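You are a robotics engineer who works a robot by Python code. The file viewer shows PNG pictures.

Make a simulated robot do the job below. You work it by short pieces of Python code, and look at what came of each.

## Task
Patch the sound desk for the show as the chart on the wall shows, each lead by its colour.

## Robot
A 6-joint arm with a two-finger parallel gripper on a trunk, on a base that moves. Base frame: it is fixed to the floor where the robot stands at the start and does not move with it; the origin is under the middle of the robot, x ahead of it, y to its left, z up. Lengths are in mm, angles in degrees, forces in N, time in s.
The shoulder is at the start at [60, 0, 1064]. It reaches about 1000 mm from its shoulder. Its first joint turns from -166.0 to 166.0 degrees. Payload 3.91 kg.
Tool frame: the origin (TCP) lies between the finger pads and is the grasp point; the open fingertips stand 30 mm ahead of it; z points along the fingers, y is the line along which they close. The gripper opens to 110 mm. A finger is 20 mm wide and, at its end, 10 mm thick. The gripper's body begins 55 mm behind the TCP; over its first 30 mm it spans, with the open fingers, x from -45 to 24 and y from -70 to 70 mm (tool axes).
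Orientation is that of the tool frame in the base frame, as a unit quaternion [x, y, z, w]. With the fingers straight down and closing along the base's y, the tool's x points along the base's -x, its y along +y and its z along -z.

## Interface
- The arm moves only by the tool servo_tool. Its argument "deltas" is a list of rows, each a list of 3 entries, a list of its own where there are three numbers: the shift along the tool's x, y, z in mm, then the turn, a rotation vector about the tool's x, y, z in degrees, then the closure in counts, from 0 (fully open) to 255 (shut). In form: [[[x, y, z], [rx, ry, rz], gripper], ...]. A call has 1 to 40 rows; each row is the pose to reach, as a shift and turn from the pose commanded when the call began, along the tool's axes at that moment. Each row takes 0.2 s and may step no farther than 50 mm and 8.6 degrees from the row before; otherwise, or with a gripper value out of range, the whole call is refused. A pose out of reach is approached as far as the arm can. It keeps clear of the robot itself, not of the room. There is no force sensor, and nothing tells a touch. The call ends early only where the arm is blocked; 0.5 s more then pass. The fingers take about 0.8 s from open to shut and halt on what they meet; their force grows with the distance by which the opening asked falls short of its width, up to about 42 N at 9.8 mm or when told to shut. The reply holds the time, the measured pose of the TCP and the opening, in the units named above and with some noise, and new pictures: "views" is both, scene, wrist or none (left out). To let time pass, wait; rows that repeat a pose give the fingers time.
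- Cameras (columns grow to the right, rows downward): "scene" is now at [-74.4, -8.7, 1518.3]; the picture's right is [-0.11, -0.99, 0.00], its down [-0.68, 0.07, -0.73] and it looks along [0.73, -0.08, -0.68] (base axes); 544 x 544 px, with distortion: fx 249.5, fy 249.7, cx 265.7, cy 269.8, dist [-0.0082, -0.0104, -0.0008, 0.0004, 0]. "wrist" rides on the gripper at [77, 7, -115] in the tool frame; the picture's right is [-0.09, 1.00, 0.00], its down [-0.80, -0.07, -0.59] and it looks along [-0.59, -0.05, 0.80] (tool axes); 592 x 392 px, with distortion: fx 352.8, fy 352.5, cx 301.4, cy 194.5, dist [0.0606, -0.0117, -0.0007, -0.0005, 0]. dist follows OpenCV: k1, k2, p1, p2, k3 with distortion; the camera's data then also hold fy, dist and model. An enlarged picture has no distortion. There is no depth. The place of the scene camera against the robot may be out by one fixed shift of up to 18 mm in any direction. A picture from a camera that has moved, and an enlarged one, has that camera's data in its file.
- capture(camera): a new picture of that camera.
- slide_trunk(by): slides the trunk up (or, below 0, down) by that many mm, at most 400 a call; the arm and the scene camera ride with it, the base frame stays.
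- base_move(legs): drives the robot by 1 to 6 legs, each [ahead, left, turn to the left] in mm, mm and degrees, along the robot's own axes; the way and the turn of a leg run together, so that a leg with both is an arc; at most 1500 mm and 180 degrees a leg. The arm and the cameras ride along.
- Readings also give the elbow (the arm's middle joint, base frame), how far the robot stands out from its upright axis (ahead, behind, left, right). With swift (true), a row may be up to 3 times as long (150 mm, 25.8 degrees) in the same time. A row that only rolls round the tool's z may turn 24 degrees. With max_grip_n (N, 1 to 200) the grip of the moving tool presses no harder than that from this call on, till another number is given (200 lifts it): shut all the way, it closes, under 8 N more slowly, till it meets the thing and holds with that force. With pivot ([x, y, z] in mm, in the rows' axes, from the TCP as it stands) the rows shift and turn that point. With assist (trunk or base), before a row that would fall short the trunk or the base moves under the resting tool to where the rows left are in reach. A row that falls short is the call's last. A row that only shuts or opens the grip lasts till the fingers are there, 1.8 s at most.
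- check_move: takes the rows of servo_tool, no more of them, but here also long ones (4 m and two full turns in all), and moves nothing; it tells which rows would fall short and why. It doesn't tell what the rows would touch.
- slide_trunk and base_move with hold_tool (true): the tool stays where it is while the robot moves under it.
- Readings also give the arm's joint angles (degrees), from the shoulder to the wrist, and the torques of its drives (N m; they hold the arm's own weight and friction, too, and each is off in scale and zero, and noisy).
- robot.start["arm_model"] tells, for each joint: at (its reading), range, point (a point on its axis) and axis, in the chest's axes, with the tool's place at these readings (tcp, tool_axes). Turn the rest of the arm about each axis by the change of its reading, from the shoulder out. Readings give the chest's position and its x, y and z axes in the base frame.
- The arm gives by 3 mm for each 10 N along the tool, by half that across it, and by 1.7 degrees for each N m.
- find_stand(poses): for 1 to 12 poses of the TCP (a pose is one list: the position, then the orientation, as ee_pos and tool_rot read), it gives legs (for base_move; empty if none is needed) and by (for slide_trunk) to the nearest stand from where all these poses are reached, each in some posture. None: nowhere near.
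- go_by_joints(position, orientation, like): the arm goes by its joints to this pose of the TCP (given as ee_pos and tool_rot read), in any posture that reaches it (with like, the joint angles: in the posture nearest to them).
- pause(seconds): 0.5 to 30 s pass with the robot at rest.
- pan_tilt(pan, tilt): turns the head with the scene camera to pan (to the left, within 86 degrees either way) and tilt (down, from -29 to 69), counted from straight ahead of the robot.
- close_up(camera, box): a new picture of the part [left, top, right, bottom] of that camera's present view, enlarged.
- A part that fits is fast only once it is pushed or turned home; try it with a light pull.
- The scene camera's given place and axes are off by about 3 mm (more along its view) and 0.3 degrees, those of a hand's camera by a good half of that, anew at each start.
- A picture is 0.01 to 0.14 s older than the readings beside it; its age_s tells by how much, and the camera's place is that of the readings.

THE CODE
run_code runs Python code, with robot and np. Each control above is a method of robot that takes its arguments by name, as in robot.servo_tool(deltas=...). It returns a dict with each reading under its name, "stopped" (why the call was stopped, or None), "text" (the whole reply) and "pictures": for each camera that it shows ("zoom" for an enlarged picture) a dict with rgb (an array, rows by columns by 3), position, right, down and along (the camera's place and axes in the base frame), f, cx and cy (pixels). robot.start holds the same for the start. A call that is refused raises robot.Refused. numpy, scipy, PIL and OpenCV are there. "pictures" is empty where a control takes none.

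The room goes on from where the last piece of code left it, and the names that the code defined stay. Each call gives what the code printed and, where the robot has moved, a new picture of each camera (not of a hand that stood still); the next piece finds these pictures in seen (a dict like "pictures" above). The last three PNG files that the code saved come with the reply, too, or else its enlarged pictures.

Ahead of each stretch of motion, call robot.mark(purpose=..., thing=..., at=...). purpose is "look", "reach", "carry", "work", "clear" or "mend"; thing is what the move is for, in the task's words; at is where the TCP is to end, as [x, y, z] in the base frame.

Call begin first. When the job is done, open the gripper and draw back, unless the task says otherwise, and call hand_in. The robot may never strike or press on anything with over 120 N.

Request:
begin()

```text
The code runs in /workdir/runs/start0.
t: 0.0
ee_pos: [285.2, 387.4, 1170.0]
tool_rot: [0.0, 1.0, -0.001, 0.001]
grip_width: 109.9
joint angles: [-68.1, 19.5, 0.0, 80.2, 0.0, 80.3, 68.1]
joint torques: [-0.58, -14.59, 0.18, -8.64, -0.84, 0.01, -0.01]
elbow: [97.4, 89.3, 1487.5]
trunk travel left (down, up): [-479.0, 61.0]
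robot x, y, heading: [-0.3, 0.3, -0.1]
stands out: [332.0, 280.0, 458.0, 280.0]
chest position: [-0.0, 2.5, 1063.5]
chest axes: [[1.0, 0.0, 0.0], [0.0, 1.0, -0.0012], [0.0, 0.0012, 1.0]]
head pan, tilt: [-6.2, 42.9]
at 0 s; pictures: scene, wrist
```

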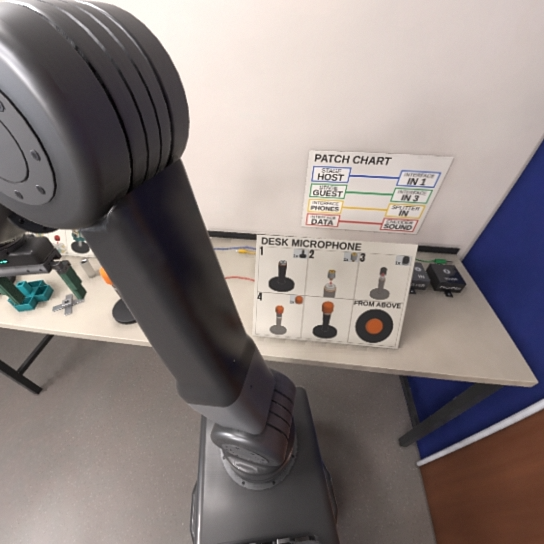

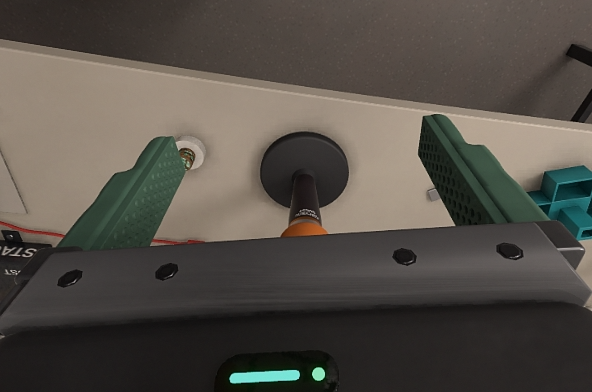

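```python
import json
print({k:v for k,v in robot.start.items() if k not in('pictures','text')})
r=robot.close_up(camera='scene',box=[290,130,470,250])
from PIL import Image
Image.fromarray(r['pictures']['zoom']['rgb']).save('a.png')
r=robot.close_up(camera='scene',box=[200,210,500,380])
Image.fromarray(r['pictures']['zoom']['rgb']).save('b.png')
r=robot.close_up(camera='scene',box=[0,200,200,380])
Image.fromarray(r['pictures']['zoom']['rgb']).save('c.png')
print(r['text'])
```

```text
{'stopped': None, 't': 0.0, 'ee_pos': [285.2, 387.4, 1170.0], 'tool_rot': [0.0, 1.0, -0.001, 0.001], 'grip_width': 109.9, 'joint angles': [-68.1, 19.5, 0.0, 80.2, 0.0, 80.3, 68.1], 'joint torques': [-0.58, -14.59, 0.18, -8.64, -0.84, 0.01, -0.01], 'elbow': [97.4, 89.3, 1487.5], 'trunk travel left (down, up)': [-479.0, 61.0], 'robot x, y, heading': [-0.3, 0.3, -0.1], 'stands out': [332.0, 280.0, 458.0, 280.0], 'chest position': [-0.0, 2.5, 1063.5], 'chest axes': [[1.0, 0.0, 0.0], [0.0, 1.0, -0.0012], [0.0, 0.0012, 1.0]], 'head pan, tilt': [-6.2, 42.9], 'arm_model': {'at': [-68.13, 19.54, 0.0, 80.15, -0.01, 80.31, 68.14], 'range': [[-164.0, 164.0], [-84.0, 118.0], [0.0, 0.0], [2.0, 152.0], [-164.0, 164.0], [-115.0, 115.0], [-172.0, 172.0]], 'point': [[60.0, -1.0, -179.9], [59.9, -1.2, 0.1], [76.0, 38.7, 121.7], [95.9, 88.0, 422.2], [135.1, 185.7, 353.6], [285.4, 385.4, 312.6], [285.4, 385.5, 242.6]], 'axis': [[0.0, 0.0012, -1.0], [-0.9281, 0.3724, 0.0004], [0.0, 0.0, 0.0], [-0.9281, 0.3724, 0.0004], [0.3671, 0.915, -0.1673], [-0.9281, 0.3724, 0.0003], [0.0001, 0.0011, -1.0]], 'slides': [False, False, False, False, False, False, False], 'tcp': [285.4, 385.6, 107.6], 'tool_axes': [[-1.0, 0.0, -0.0001], [0.0, 1.0, 0.0011], [0.0001, 0.0011, -1.0]]}}
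2.60 times; it has an f, cx and cy of its own
at 0 s; pictures: a.png, b.png, c.png
```

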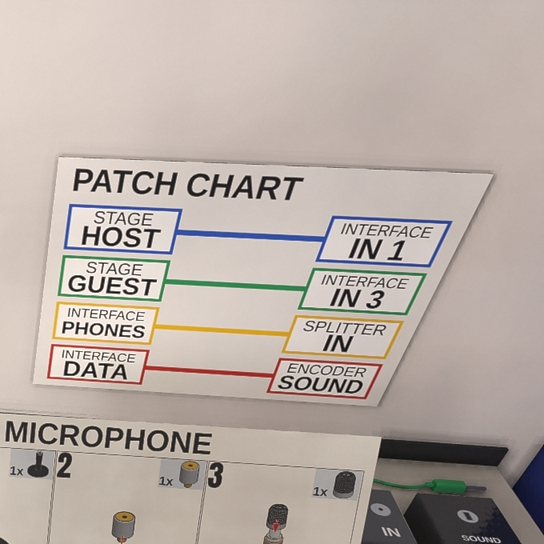

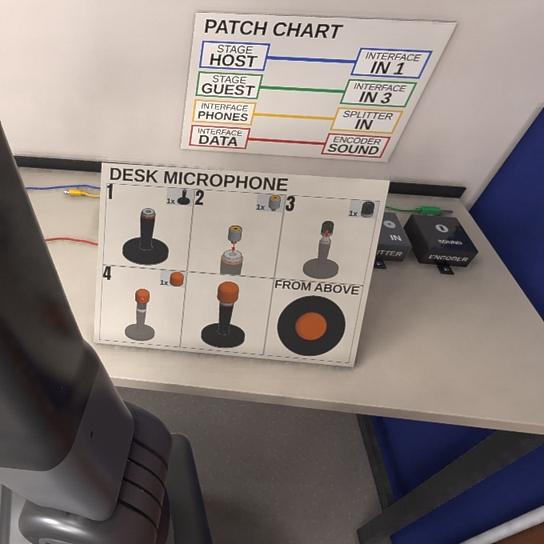

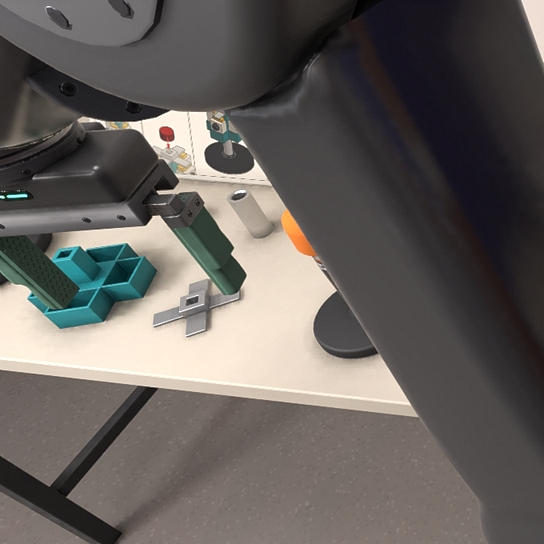

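```python
import cv2, numpy as np
from scipy.spatial.transform import Rotation as Rot
from PIL import Image, ImageDraw
P0=robot.start['pictures']
for k,p in P0.items(): print(k,{a:(b if a!='rgb' else b.shape) for a,b in p.items()})
def K(p):
    return np.array([[p['f'],0,p['cx']],[0,p.get('fy',p['f']),p['cy']],[0,0,1.]]), np.array(p.get('dist',[0,0,0,0,0]),float)
def RC(p): return np.array([p['right'],p['down'],p['along']],float).T
def ray(p,uv):
    k,d=K(p)
    n=cv2.undistortPoints(np.array([[uv]],float),k,d)[0,0]
    v=RC(p)@np.array([n[0],n[1],1]); return np.array(p['position'],float), v/np.linalg.norm(v)
def onz(p,uv,z):
    o,v=ray(p,uv); return o+v*(z-o[2])/v[2]
def proj(p,X):
    k,d=K(p); X=np.atleast_2d(np.array(X,float))
    c=(X-np.array(p['position']))@RC(p)
    return cv2.projectPoints(c,np.zeros(3),np.zeros(3),k,d)[0][:,0].squeeze()
def tri(obs):
    A=np.zeros((3,3));b=np.zeros(3);R=[]
    for p,uv in obs:
        o,v=ray(p,uv);M=np.eye(3)-np.outer(v,v);A+=M;b+=M@o;R.append((M,o))
    X=np.linalg.solve(A,b); return X,[round(float(np.linalg.norm(M@(X-o))),2) for M,o in R]
def save(p,name,s=1):
    im=Image.fromarray(p['rgb'])
    if s!=1: im=im.resize((int(im.width*s),int(im.height*s)),Image.LANCZOS)
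    im.save(name)
np.set_printoptions(precision=1,suppress=True)
s=P0['scene'];w=P0['wrist']
print(tri([(s,(128,311)),(w,(305,172))]))
for z in (800,850,900):
    print(z,[onz(s,uv,z) for uv in [(0,326),(260,358),(535,383),(460,256),(256,335),(397,348),(450,292)]])
    print(z,[onz(w,uv,z) for uv in [(0,43),(590,126),(305,172)]])
z=robot.close_up(camera='scene',box=[390,230,490,330])['pictures']['zoom'];save(z,'a.png')
z=robot.close_up(camera='scene',box=[200,220,290,310])['pictures']['zoom'];save(z,'b.png')
z=robot.close_up(camera='wrist',box=[0,130,230,330])['pictures']['zoom'];save(z,'c.png')
```

```text
scene {'position': array([ -74.4,   -8.7, 1518.3]), 'right': array([-0.1087, -0.9941,  0.0012]), 'down': array([-0.6766,  0.0732, -0.7327]), 'along': array([ 0.7282, -0.0804, -0.6806]), 'f': 249.5, 'cx': 265.7, 'cy': 269.8, 'fy': 249.7, 'dist': array([-0.0082, -0.0104, -0.0008,  0.0004,  0.    ]), 'model': 'radial', 'age_s': 0.036, 'rgb': (544, 544, 3)}
wrist {'position': array([ 206.7,  395.3, 1286. ]), 'right': array([ 8.700e-02,  9.962e-01, -5.000e-04]), 'down': array([ 0.8003, -0.0696,  0.5956]), 'along': array([ 0.5933, -0.0522, -0.8032]), 'f': 352.8, 'cx': 301.4, 'cy': 194.5, 'fy': 352.5, 'dist': array([ 0.0606, -0.0117, -0.0007, -0.0005,  0.    ]), 'model': 'radial', 'age_s': 0.046, 'rgb': (392, 592, 3)}
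(array([468.6, 377.6, 876.6]), [2.09, 2.09])
800 [array([507.1, 856.1, 800. ]), array([301. , -32.9, 800. ]), array([ 127.8, -819.8,  800. ]), array([ 690. , -980.6,  800. ]), array([383.1, -27.3, 800. ]), array([ 286.6, -468.4,  800. ]), array([ 490.5, -792.2,  800. ])]
800 [array([296.3,   6.4, 800. ]), array([478.7, 793. , 800. ]), array([520.5, 373.6, 800. ])]
850 [array([466.6, 795.9, 850. ]), array([274.8, -31.2, 850. ]), array([ 113.7, -763.4,  850. ]), array([ 636.8, -913. ,  850. ]), array([351.3, -26. , 850. ]), array([ 261.4, -436.4,  850. ]), array([ 451.2, -737.7,  850. ])]
850 [array([287.1,  46.4, 850. ]), array([450.7, 752.1, 850. ]), array([488.2, 375.8, 850. ])]
900 [array([426.1, 735.7, 900. ]), array([248.7, -29.5, 900. ]), array([  99.6, -706.9,  900. ]), array([ 583.6, -845.3,  900. ]), array([319.4, -24.7, 900. ]), array([ 236.3, -404.4,  900. ]), array([ 411.9, -683.2,  900. ])]
900 [array([277.9,  86.4, 900. ]), array([422.7, 711.2, 900. ]), array([455.9, 378. , 900. ])]
at 0 s; pictures: a.png, b.png, c.png
```

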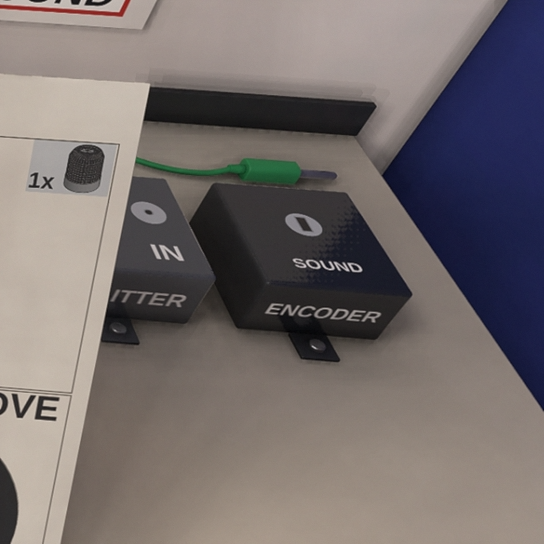

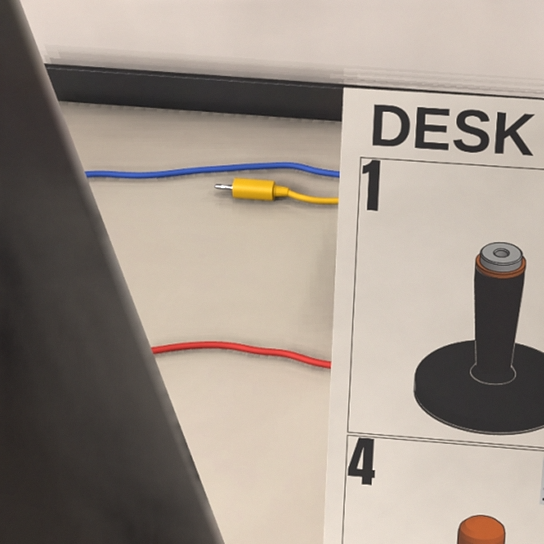

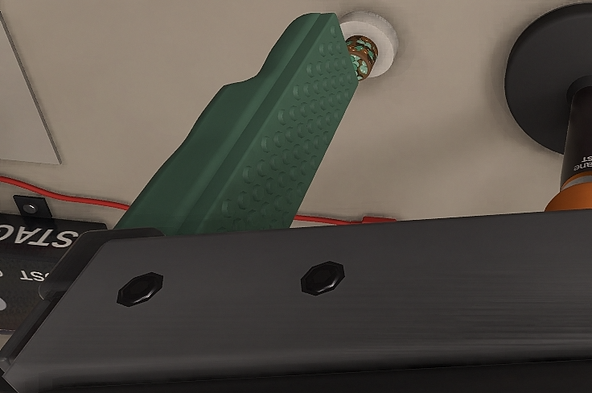

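```python
z=robot.close_up(camera='scene',box=[240,200,430,380])['pictures']['zoom'];save(z,'a.png',2); zc=z
print({a:b for a,b in z.items() if a!='rgb'})
```

```text
{'position': array([ -74.4,   -8.7, 1518.3]), 'right': array([-0.1, -1. ,  0. ]), 'down': array([-0.7,  0.1, -0.7]), 'along': array([ 0.7, -0.1, -0.7]), 'f': 707.9, 'cx': 73.3, 'cy': 213.4, 'age_s': 0.036}
at 0 s; pictures: a.png
```

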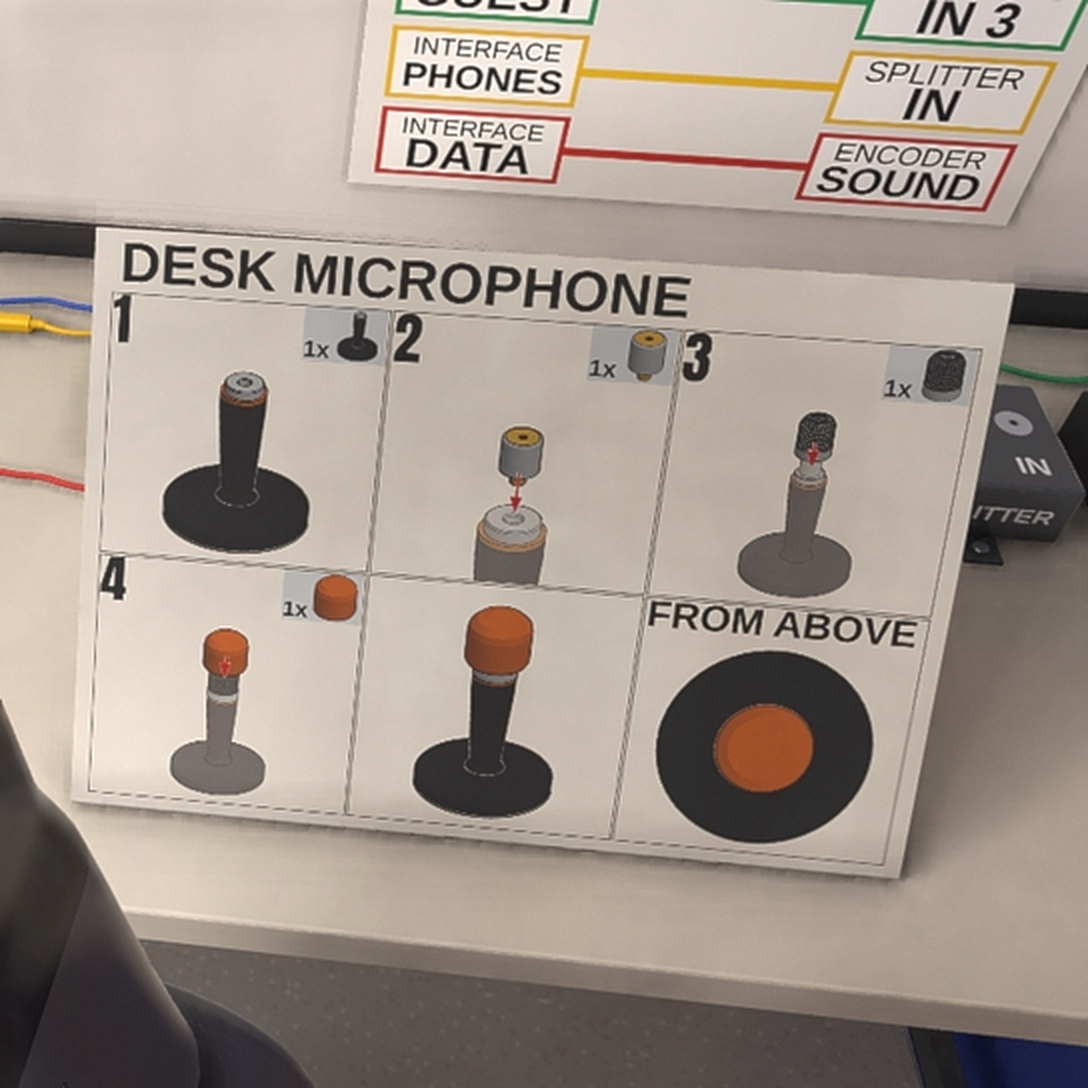

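```python
from scipy.optimize import least_squares
ZT=868
h=lambda u,v:((u+.5)/2-.5,(v+.5)/2-.5)
BL=onz(zc,h(72,801),ZT);BR=onz(zc,h(901,878),ZT)
o,v1=ray(zc,h(97,227));o,v2=ray(zc,h(1014,283))
sol=least_squares(lambda x:(o+v2*x[1])-(o+v1*x[0])-(BR-BL),[600,700]).x
TL=o+v1*sol[0];TR=o+v2*sol[1];print(BL,BR,TL,TR,np.linalg.norm(BR-BL),np.linalg.norm(TL-BL),(TL-BL)@(BR-BL)/np.linalg.norm(BR-BL))
e=(BL-BR)/np.linalg.norm(BL-BR);print(np.degrees(np.arctan2(e[1],e[0])))
for uv in [(0,326),(100,340),(260,358),(400,370),(535,383),(460,256),(215,241)]: print(onz(s,uv,ZT))
print(robot.start['text'])
```

```text
[338.8 -14.9 868. ] [ 249.6 -426.3  868. ] [ 485.7  -46.3 1127.9] [ 396.6 -457.7 1128.2] 420.9696076320092 300.1837939257885 -0.45364491500295534
77.76114071322668
[452.  774.3 868. ]
[370.8 434.6 868. ]
[265.4 -30.6 868. ]
[ 189.4 -401.1  868. ]
[ 108.7 -743.1  868. ]
[ 617.7 -888.6  868. ]
[828.9 114.8 868. ]
t: 0.0
ee_pos: [285.2, 387.4, 1170.0]
tool_rot: [0.0, 1.0, -0.001, 0.001]
grip_width: 109.9
joint angles: [-68.1, 19.5, 0.0, 80.2, 0.0, 80.3, 68.1]
joint torques: [-0.58, -14.59, 0.18, -8.64, -0.84, 0.01, -0.01]
elbow: [97.4, 89.3, 1487.5]
trunk travel left (down, up): [-479.0, 61.0]
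robot x, y, heading: [-0.3, 0.3, -0.1]
stands out: [332.0, 280.0, 458.0, 280.0]
chest position: [-0.0, 2.5, 1063.5]
chest axes: [[1.0, 0.0, 0.0], [0.0, 1.0, -0.0012], [0.0, 0.0012, 1.0]]
head pan, tilt: [-6.2, 42.9]
at 0 s; pictures: none, as the robot has not moved
```

```python
from scipy.spatial.transform import Slerp
TH=np.radians(-12.24)
N=np.array([np.cos(TH),np.sin(TH),0]);E=np.array([-np.sin(TH),np.cos(TH),0]);Z=np.array([0,0,1.])
RT=np.array([N,E,Z]).T
T2B=lambda p:np.array(p,float)@RT.T
B2T=lambda p:np.array(p,float)@RT
R0=Rot.from_matrix(np.array([-N,E,-Z]).T)
S={'p':np.array(robot.start['ee_pos']),'R':Rot.from_quat(robot.start['tool_rot']),'g':0,'last':robot.start}
LOG=[]
def mkrows(wps,step=40,astep=7,ease=True):
    # wps: list of (pos base, Rot, grip); corners are rounded by smoothing
    P=[S['p']]+[np.array(w[0],float) for w in wps];Rs=[S['R']]+[w[1] for w in wps];G=[S['g']]+[w[2] for w in wps]
    L=[0]
    for i in range(1,len(P)):
        L.append(L[-1]+max(np.linalg.norm(P[i]-P[i-1])/step,np.degrees((Rs[i-1].inv()*Rs[i]).magnitude())/astep,1e-3))
    n=int(np.ceil(L[-1]))
    if ease and n>=3:
        wts=np.ones(n+2);wts[0]=.45;wts[-1]=.35;wts[-2]=.75
    else: wts=np.ones(max(n,1))
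    ts=np.cumsum(wts)/wts.sum()*L[-1];ts[-1]=L[-1]
    sl=Slerp(L,Rot.concatenate(Rs));P=np.array(P)
    out=[]
    for t in ts:
        out.append((np.array([np.interp(t,L,P[:,k]) for k in range(3)]),sl(t),int(round(np.interp(t,L,G)))))
    return out
def torows(poses):
    Ri=S['R'].inv()
    return [[Ri.apply(p-S['p']).round(3).tolist(),np.degrees((Ri*R).as_rotvec()).round(3).tolist(),int(g)] for p,R,g in poses]
def status(r):
    pm=np.array(r['ee_pos']);Rm=Rot.from_quat(r['tool_rot'])
    print('t',r['t'],'stop',r['stopped'],'T',B2T(pm),'err',B2T(pm-S['p']),'rerr',np.degrees((Rm*S['R'].inv()).as_rotvec()).round(2),'w',r['grip_width'],'q',r['joint angles'],'tq',r['joint torques'],'chest',r['chest position'])
def run(poses,views='none',**kw):
    r=None
    while poses:
        ch,poses=poses[:40],poses[40:]
        r=robot.servo_tool(deltas=torows(ch),views=views if not poses else 'none',**kw)
        S['p'],S['R'],S['g']=ch[-1];S['last']=r;LOG.append(r)
        status(r)
        if r['stopped']:
            print(r['text']);S['p']=np.array(r['ee_pos']);S['R']=Rot.from_quat(r['tool_rot']);break
    return r
def go(wps,step=40,astep=7,views='none',**kw): return run(mkrows(wps,step,astep),views,**kw)
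def chk(wps,step=100,astep=20):
    r=robot.check_move(deltas=torows(mkrows(wps,step,astep,False)));print(r['text']);return r
def tilt(deg): return Rot.from_rotvec(E*np.radians(deg))*R0   # fingers lean back toward robot for deg>0
print(tilt(10).apply([0,0,1]).round(2).tolist())
wp=[(T2B([330,290,1270]),tilt(5),0),(T2B([545,60,1290]),tilt(12),0)]
chk(wp)
print(B2T(S['p']), B2T(onz(w,(25,212),ZT)),B2T(onz(w,(190,153),ZT)),B2T(onz(w,(305,172),ZT)))
```

```text
[-0.17, 0.04, -0.98]
every row is in reach
[ 196.6  439.1 1170. ] [509.9  66.5 868. ] [375.6 311.3 868. ] [385.9 469.1 868. ]
at 0 s; pictures: scene, wrist
```

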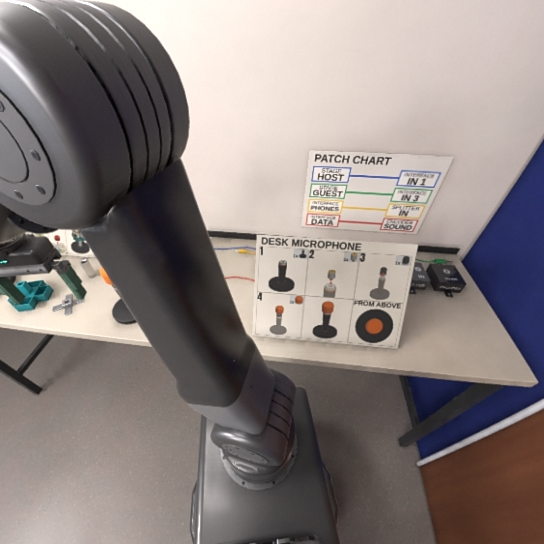

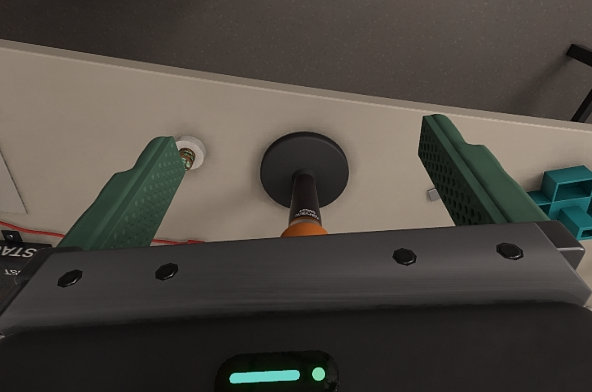

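```python
robot.mark(purpose='look',thing='sound desk and leads behind the card',at=T2B([555,30,1280]).tolist())
r=go([(T2B([340,275,1250]),tilt(5),0),(T2B([555,30,1280]),tilt(12),0)],views='both')
V1=r['pictures']
save(V1['wrist'],'a.png',2)
```

```text
t 4.5 stop None T [ 555.8   29.4 1279.1] err [ 0.8 -0.6 -0.9] rerr [-0.1  0.   0.1] w 109.9 q [3.5, 30.0, 0.0, 48.8, 1.9, 113.1, 9.2] tq [-0.13, -19.2, -0.05, -8.18, -0.89, 0.35, -0.07] chest [1.4, -0.4, 1062.3]
at 4 s; pictures: scene, wrist, a.png
```

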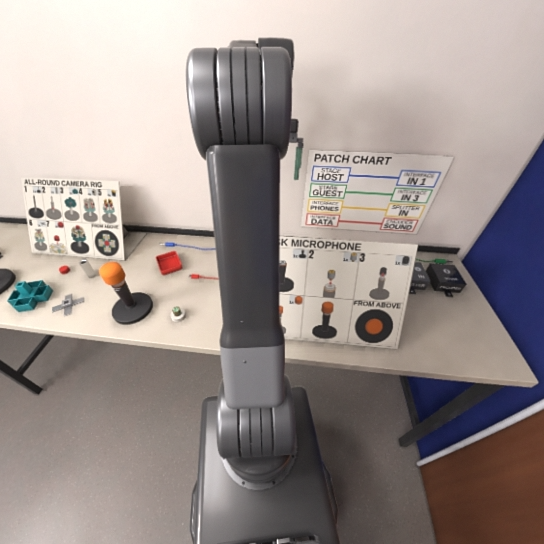

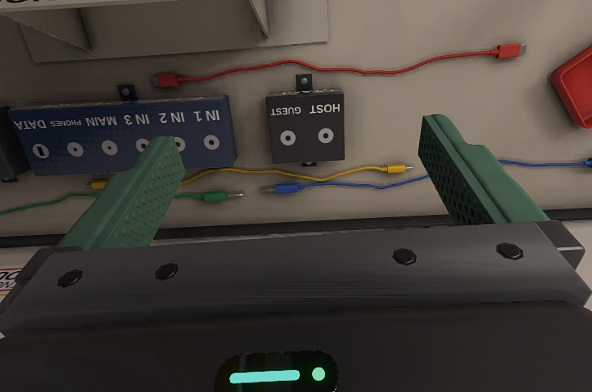

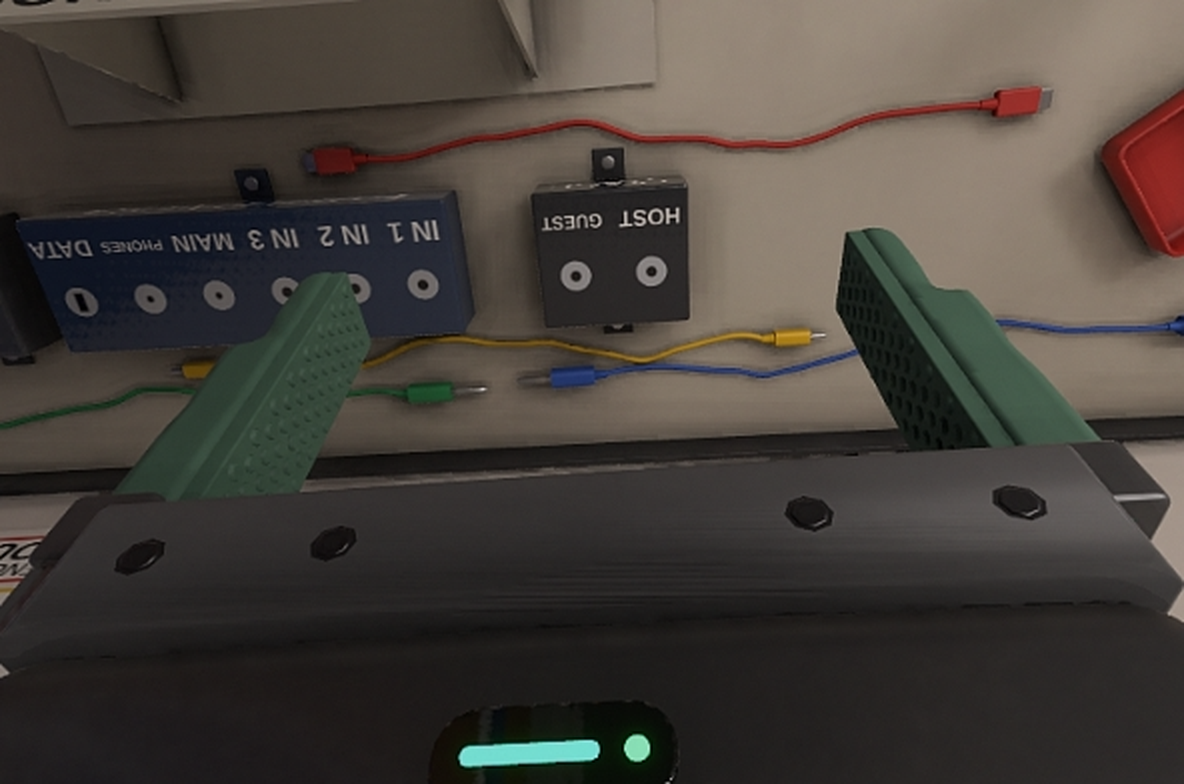

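```python
def zoom(cam,box,name=None,s=1):
    z=robot.close_up(camera=cam,box=[float(b) for b in box])['pictures']['zoom']
    if name: save(z,name,s)
    return z
z1=zoom('wrist',[0,60,250,230],'a.png',2)
z2=zoom('wrist',[190,60,440,230],'b.png',2)
z3=zoom('scene',[150,220,230,300],'c.png',2)
print(z1['f'],z1['cx'],z1['cy'])
```

```text
821.1 689.7 310.0
at 4 s; pictures: a.png, b.png, c.png
```

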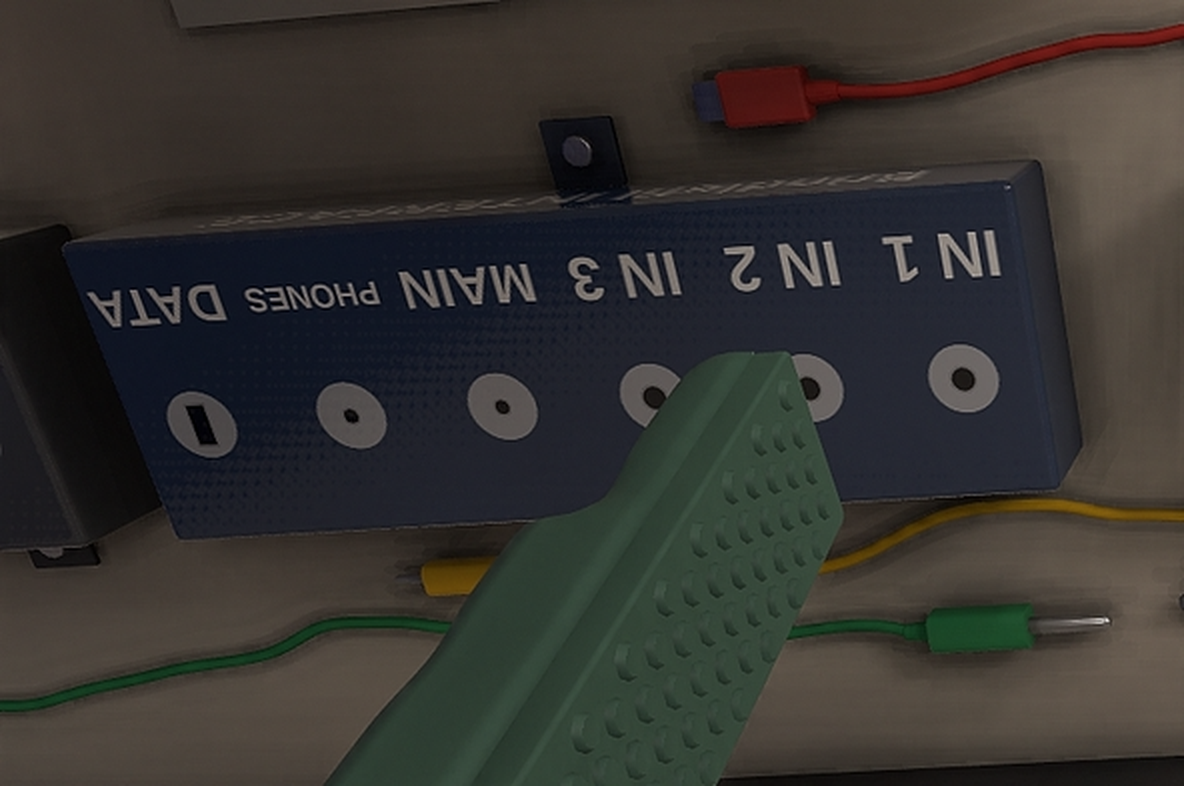

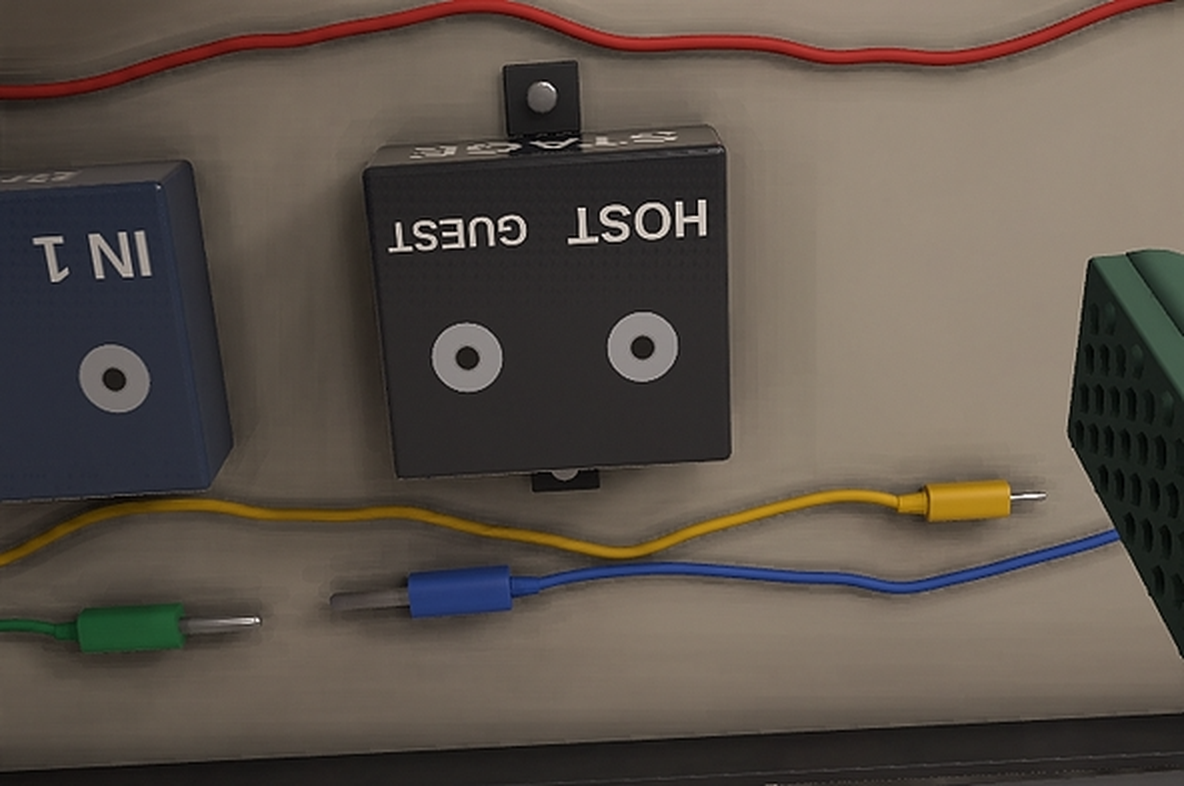

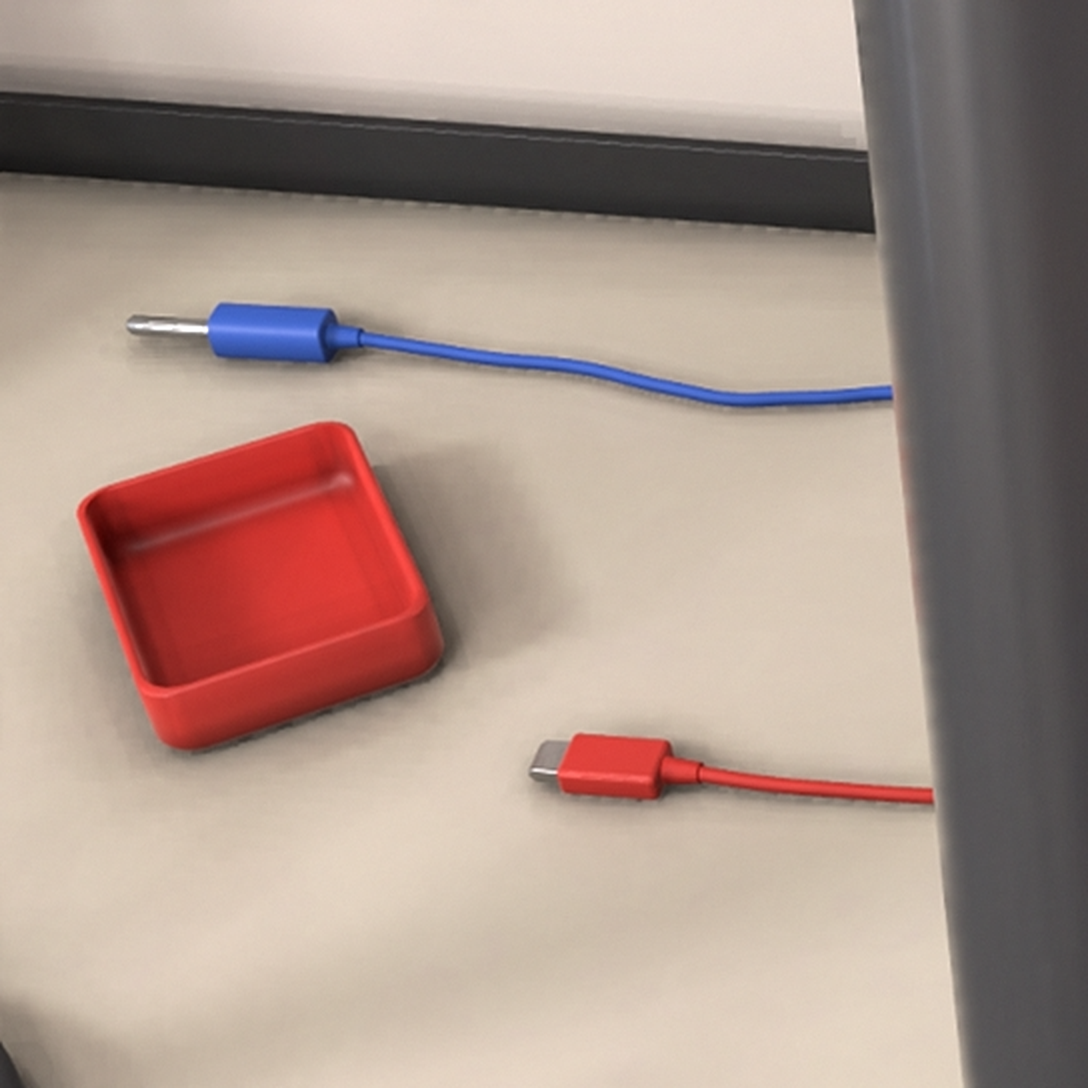

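```python
print('red body ctr', tri([(z3,h(612,766)),(V1['wrist'],h(1018,101))]))
X,_=tri([(z3,h(612,766)),(V1['wrist'],h(1018,101))]);print(B2T(X))
zy=zoom('scene',[200,220,290,310])
X,_=tri([(P0['scene'],(242.5,251)),(z2,h(968,501))]);print('yellow',B2T(X),_)
X,_=tri([(P0['wrist'],(12,235)),(z2,h(542,97))]);print('screw',B2T(X),_)
X,_=tri([(P0['wrist'],(24,212)),(V1['wrist'],h(655,84))]);print('plate',B2T(X),_)
for nm,p,uv,z in [('HOST',z2,(642,347),915),('GUEST',z2,(467,357),915),('IN1',z1,(963,379),915),('IN3',z1,(654,397),915),('PH',z1,(351,415),915),('DATA',z1,(201,425),915),
 ('stage fl bottom',z2,(716,125),868),('stage fl top',z2,(725,150),915),('stage bl',z2,(731,459),915),('stage br',z2,(397,477),915),('if fl bottom',z1,(1040,160),868),('if fl top',z1,(1008,185),915),('if bl top',z1,(1058,488),915),('if bl bot',z1,(1083,445),868),('if fr',z1,(64,243),915),('if br',z1,(178,540),915),
 ('redR tip',z1,(695,103),873),('redR b0',z1,(722,100),873),('redR b1',z1,(810,94),873),('greenL tip',z1,(1111,621),875),('greenL b0',z1,(1030,626),875),('greenL b1',z1,(925,630),875),('yelR b0',z1,(422,579),873),('blueR tip',z2,(330,602),875),('blueR b0',z2,(410,596),875),('blueR b1',z2,(512,588),875),('yelL tip',z2,(1045,495),873),('yelL b0',z2,(1010,497),873),('yelL b1',z2,(927,502),873),
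 ('blueL tip',z3,(127,324),875),('blueL b0',z3,(212,329),875),('blueL b1',z3,(332,335),875),('redL tip',z3,(535,761),873),('redL b0',z3,(567,763),873),('redL b1',z3,(662,769),873),('back',z2,(800,728),868),('back',z2,(100,768),868),('back',z3,(400,198),868),('dish',z3,(435,665),868),('dish',z3,(375,480),868),('dish',z3,(185,750),868)]:
    print(nm,B2T(onz(p,h(*uv),z)))
z4=zoom('scene',[395,240,475,320],'a.png',2)
```

```text
red body ctr (array([602.9, 177. , 879.4]), [0.98, 0.98])
[551.7 300.8 879.4]
yellow [707.  154.1 886.8] [2.92, 2.92]
screw [569.1  24.5 859.7] [0.59, 0.59]
plate [517.7  60.  861. ] [1.45, 1.45]
HOST [638.1  50.  915. ]
GUEST [637.   -3.9 915. ]
IN1 [ 635.5 -114.3  915. ]
IN3 [ 633.8 -212.6  915. ]
PH [ 632.1 -310.7  915. ]
DATA [ 631.6 -360.   915. ]
stage fl bottom [580.7  78.6 868. ]
stage fl top [581.3  77.3 915. ]
stage bl [676.3  76.  915. ]
stage br [674.3 -30.  915. ]
if fl bottom [578.2 -90.2 868. ]
if fl top [578.2 -89.9 915. ]
if bl top [673.4 -90.6 915. ]
if bl bot [674.5 -91.5 868. ]
if fr [ 572.3 -379.9  915. ]
if br [ 669.3 -382.7  915. ]
redR tip [ 551.4 -195.1  873. ]
redR b0 [ 551.2 -186.3  873. ]
redR b1 [ 551.7 -158.   873. ]
greenL tip [738.5 -90.2 875. ]
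greenL b0 [ 738.3 -119.6  875. ]
greenL b1 [ 737.1 -157.8  875. ]
yelR b0 [ 704.7 -335.6  873. ]
blueR tip [733.  -64.8 875. ]
blueR b0 [732.8 -36.  875. ]
blueR b1 [732.5   0.5 875. ]
yelL tip [712.2 186.5 873. ]
yelL b0 [712.  174.6 873. ]
yelL b1 [711.7 146.2 873. ]
blueL tip [732.7 515.5 875. ]
blueL b0 [733.  487.9 875. ]
blueL b1 [733.9 449.3 875. ]
redL tip [557.2 324.5 873. ]
redL b0 [557.4 315.6 873. ]
redL b1 [557.8 289.1 873. ]
back [799.9 101.9 868. ]
back [ 798.  -162.7  868. ]
back [817.6 459.8 868. ]
dish [596.9 368.2 868. ]
dish [674.5 414.8 868. ]
dish [556.2 424.7 868. ]
at 4 s; pictures: a.png
```

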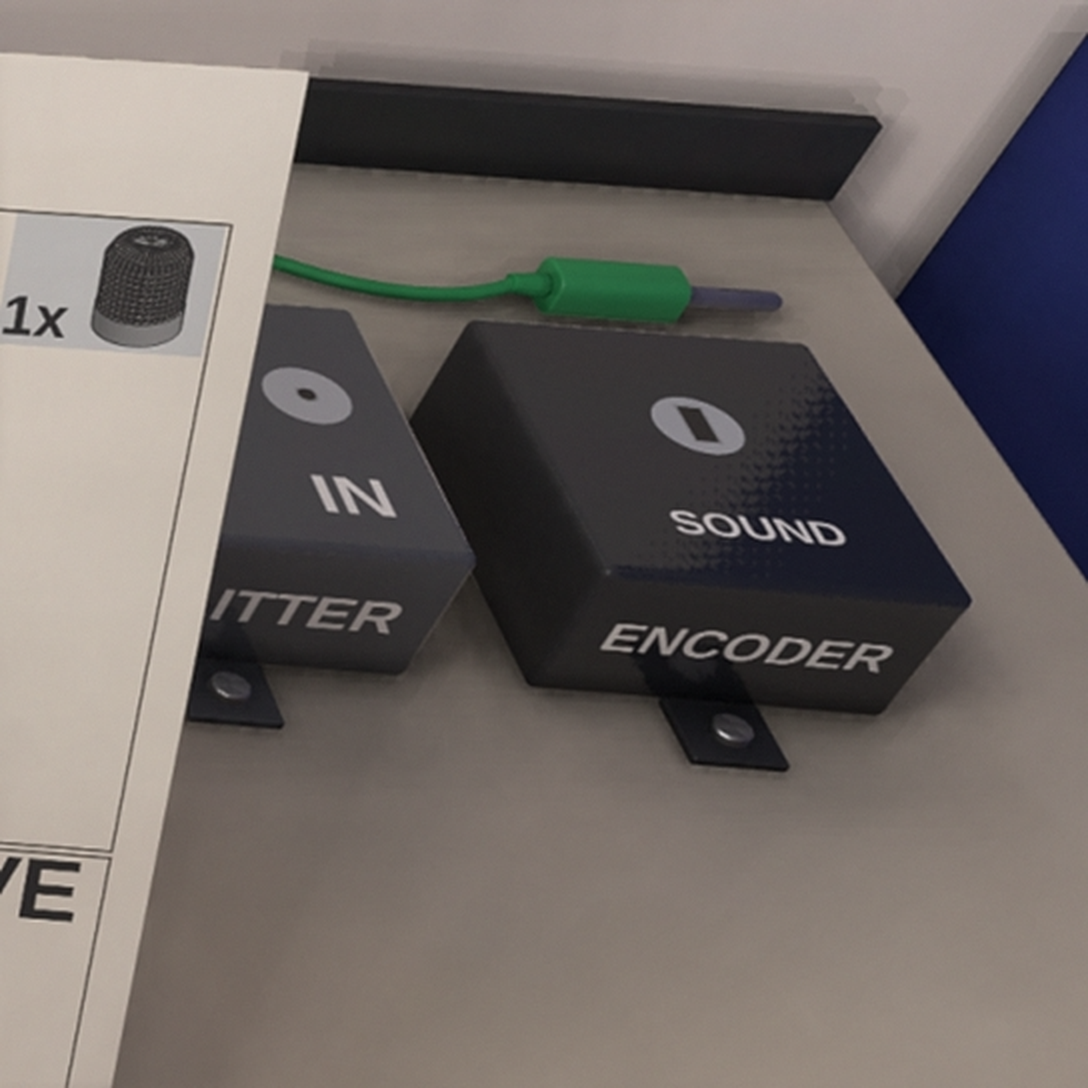

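```python
za=zoom('wrist',[400,95,592,290],'a.png',2)
zb=zoom('wrist',[0,115,200,310],'b.png',2)
zd=zoom('scene',[230,20,400,190],'c.png',2)
print(za['rgb'].shape,zb['rgb'].shape)
r=S['last'];pm=np.array(r['ee_pos']);Rm=Rot.from_quat(r['tool_rot'])
p=V1['wrist'];print(Rm.inv().apply(p['position']-pm).round(2).tolist(),(Rm.inv().as_matrix()@RC(p)).round(4).tolist())
p=P0['wrist'];r=robot.start;pm=np.array(r['ee_pos']);Rm=Rot.from_quat(r['tool_rot']);print(Rm.inv().apply(p['position']-pm).round(2).tolist(),(Rm.inv().as_matrix()@RC(p)).round(4).tolist())
print(S['last']['text'])
```

```text
(393, 592, 3) (393, 592, 3)
[77.18, 6.9, -115.7] [[-0.0869, -0.8017, -0.5914], [0.9963, -0.0702, -0.0512], [-0.0004, -0.5937, 0.8047]]
[78.27, 7.67, -116.17] [[-0.087, -0.8015, -0.5917], [0.9962, -0.0708, -0.0506], [-0.0013, -0.5939, 0.8045]]
t: 4.5
ee_pos: [549.4, -89.1, 1279.1]
tool_rot: [0.105, 0.989, 0.01, -0.104]
grip_width: 109.9
joint angles: [3.5, 30.0, 0.0, 48.8, 1.9, 113.1, 9.2]
joint torques: [-0.13, -19.2, -0.05, -8.18, -0.89, 0.35, -0.07]
elbow: [230.0, -9.1, 1458.8]
joints allow a turn about the tool's z of: [160.0, -180.0]
trunk travel left (down, up): [-479.0, 61.0]
robot x, y, heading: [-0.3, 0.3, -0.1]
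stands out: [640.0, 280.0, 280.0, 280.0]
chest position: [1.4, -0.4, 1062.3]
chest axes: [[1.0, 0.0, -0.0011], [0.0, 1.0, 0.0002], [0.0011, -0.0002, 1.0]]
head pan, tilt: [-6.2, 42.9]
at 4 s; pictures: a.png, b.png, c.png
```

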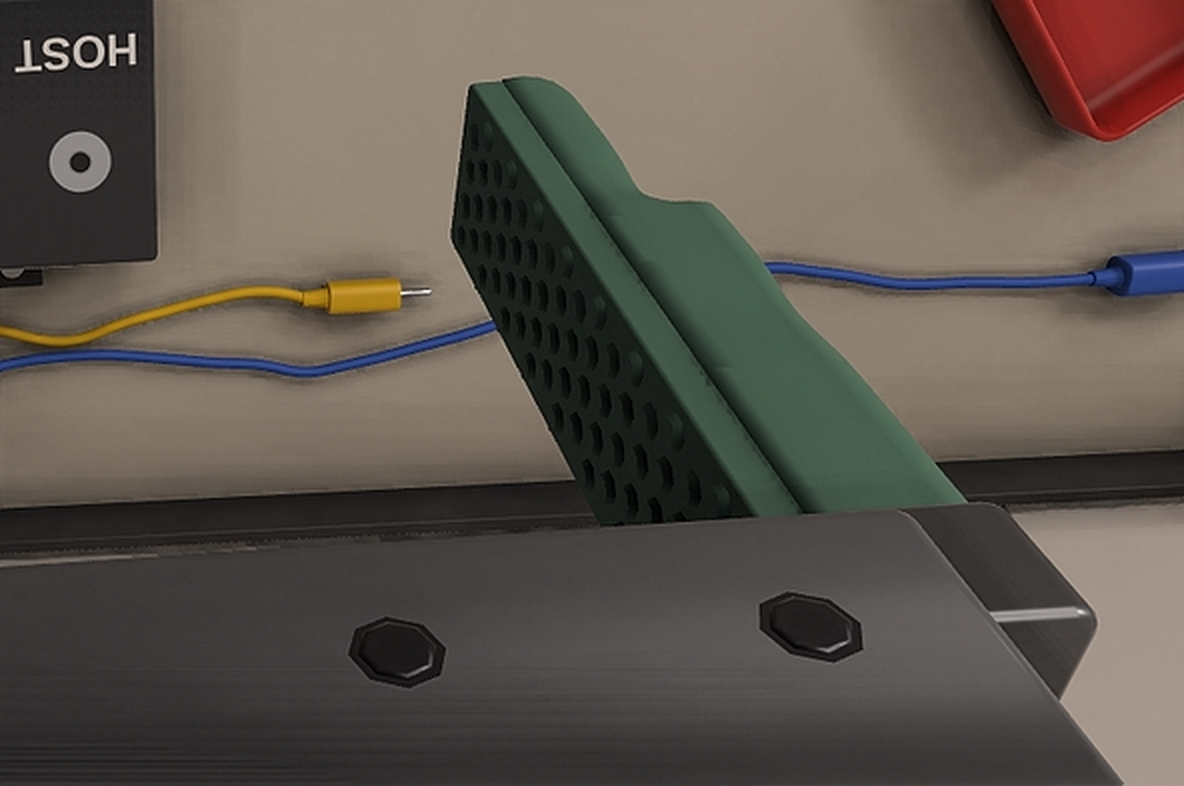

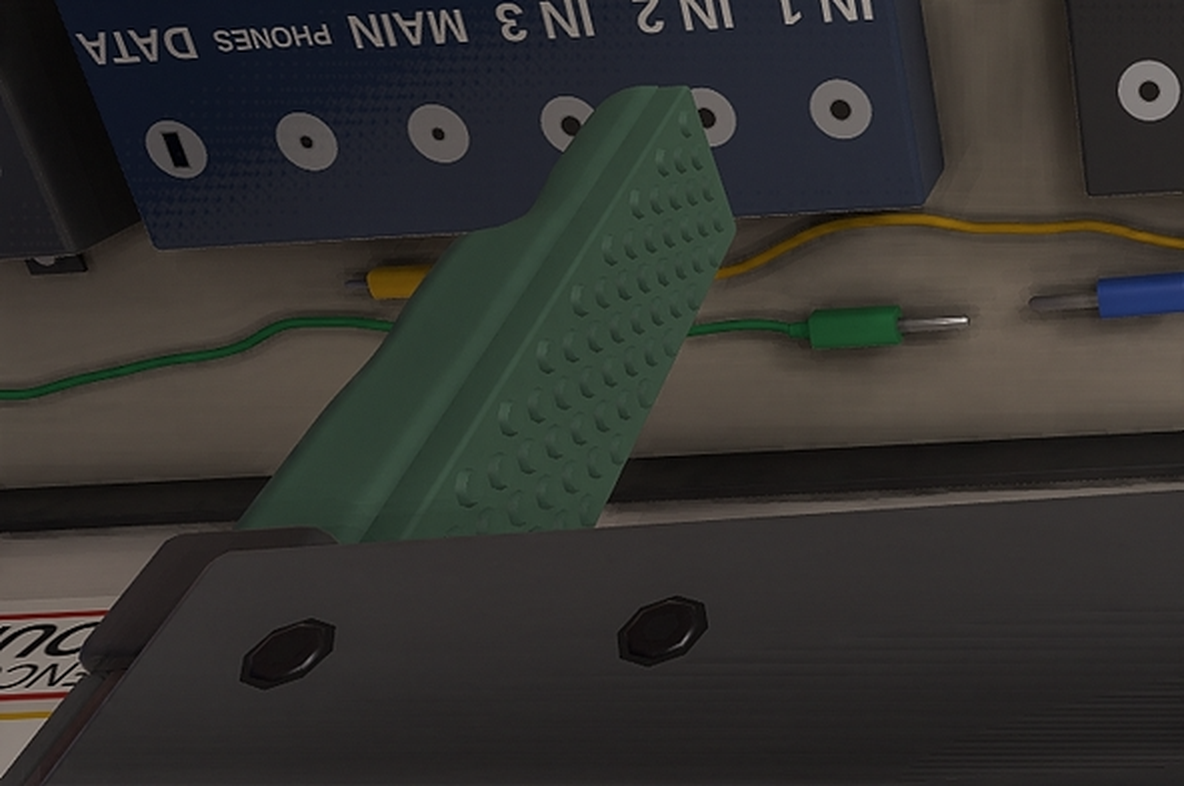

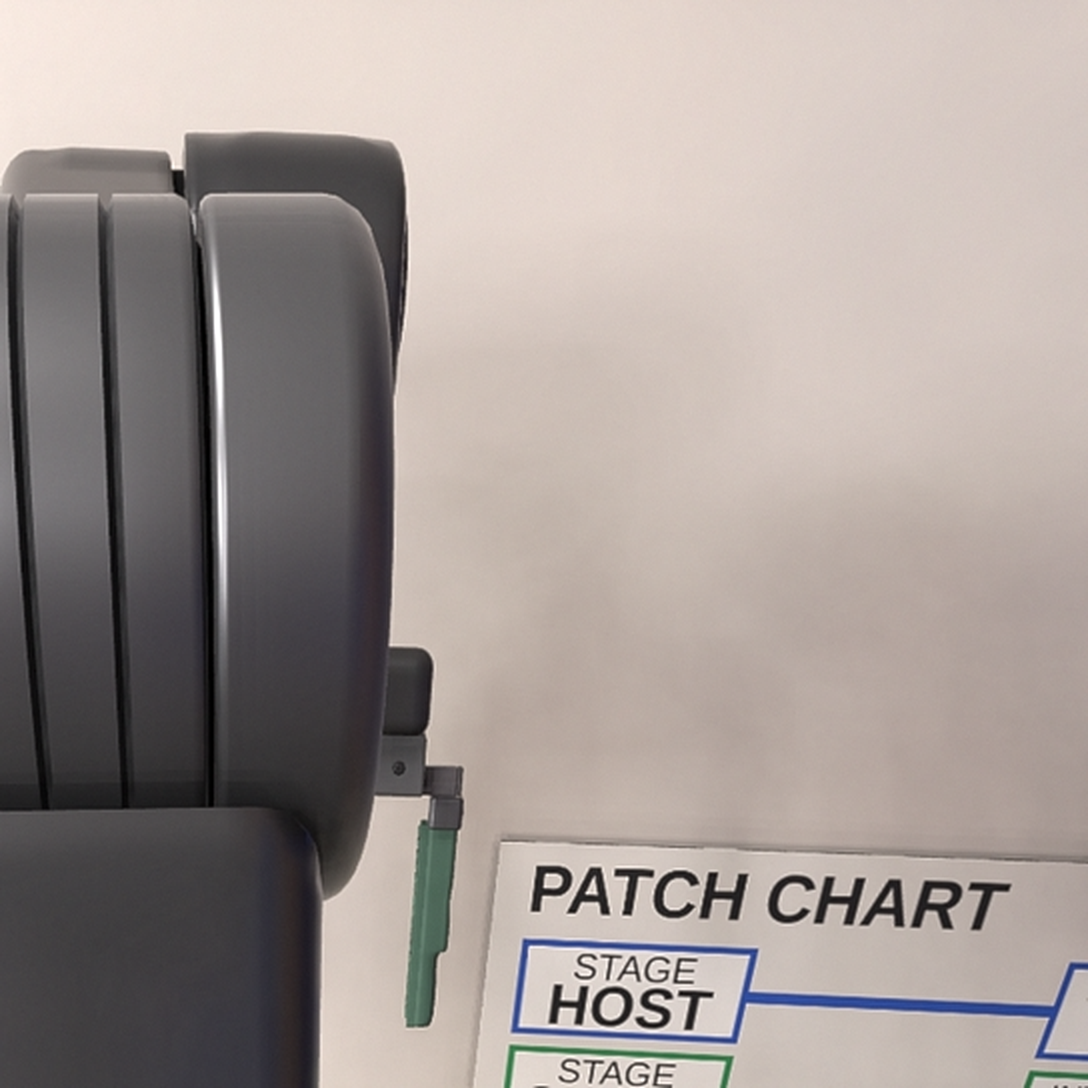

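```python
for i in range(6):
    r=robot.capture(camera='wrist');p=r['pictures']['wrist']
    print([k for k in r if k not in('pictures','text')],p['position'].round(3).tolist(),p['along'].tolist(),p['age_s'])
print(r['text'])
def toolcam(p,r):
    pm=np.array(r['ee_pos']);Rm=Rot.from_quat(r['tool_rot']);q=dict(p)
    q['position']=Rm.inv().apply(p['position']-pm)
    for k in('right','down','along'):q[k]=Rm.inv().apply(p[k])
    return q
def onplane(p,uv,nrm,d):
    o,v=ray(p,uv);nrm=np.array(nrm,float);return o+v*(d-o@nrm)/(v@nrm)
ta=toolcam(za,S['last']);tb=toolcam(zb,S['last'])
for uv in[(470,86),(451,240),(745,517),(598,523)]:print('pad+',onplane(ta,h(*uv),[0,1,0],55))
for uv in[(690,86),(736,228),(400,540),(595,527)]:print('pad-',onplane(tb,h(*uv),[0,1,0],-55))
for uv in[(470,86),(555,84),(640,192),(712,204),(790,305),(965,500)]:print('side',onplane(ta,h(*uv),[1,0,0],10))
# wall: chart lower right corner seen from both cameras
print(B2T(onz(z4,h(830,200),866)),B2T(onz(z4,h(1088,580),866)))
for nm,uv,z in [('SOUND',(698,425),913),('SPL',(307,394),913),('gR tip',(783,301),873),('gR b0',(688,294),873),('gR b1',(548,285),873),('enc fl',(607,575),913),('enc fr',(970,602),913),('enc fl b',(530,684),866),('enc fr b',(880,712),866),('enc bl',(470,323),913),('spl fr',(474,563),913)]:print(nm,B2T(onz(z4,h(*uv),z)))
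ze=zoom('scene',[380,120,544,480],'a.png',2)
zf=zoom('wrist',[0,0,350,100],'b.png',2)
```

```text
['stopped', 'taken'] [500.6, -71.3, 1408.3] [0.391, -0.1382, -0.9099] 0.042
['stopped', 'taken'] [500.6, -71.3, 1408.3] [0.391, -0.1382, -0.9099] 0.042
['stopped', 'taken'] [500.6, -71.3, 1408.3] [0.391, -0.1382, -0.9099] 0.042
['stopped', 'taken'] [500.6, -71.3, 1408.3] [0.391, -0.1382, -0.9099] 0.042
['stopped', 'taken'] [500.6, -71.3, 1408.3] [0.391, -0.1382, -0.9099] 0.042
['stopped', 'taken'] [500.6, -71.3, 1408.3] [0.391, -0.1382, -0.9099] 0.042
taken
pad+ [ 6.8 55.  32.3]
pad+ [-12.9  55.   32.3]
pad+ [  5.9  55.  -39. ]
pad+ [-13.1  55.  -18.1]
pad- [ 10.3 -55.   24.9]
pad- [ -7.9 -55.   24.5]
pad- [ 10.9 -55.  -44.5]
pad- [ -8.4 -55.  -23.9]
side [10.  52.8 25.5]
side [10.  61.2 24.3]
side [10.  61.3  0.6]
side [10.  66.5 -2.5]
side [ 10.   65.9 -19.1]
side [ 10.   66.6 -43.2]
[ 803.5 -729.   866. ] [ 638.3 -724.6  866. ]
SOUND [ 637.4 -600.1  913. ]
SPL [ 639.2 -500.4  913. ]
gR tip [ 743. -686.  873.]
gR b0 [ 743.4 -659.3  873. ]
gR b1 [ 743.3 -619.5  873. ]
enc fl [ 576.4 -553.2  913. ]
enc fr [ 576.1 -640.6  913. ]
enc fl b [ 582.2 -557.4  866. ]
enc fr b [ 581.4 -645.3  866. ]
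enc bl [ 674. -555.  913.]
spl fr [ 577.4 -521.1  913. ]
at 4 s; pictures: a.png, b.png
```

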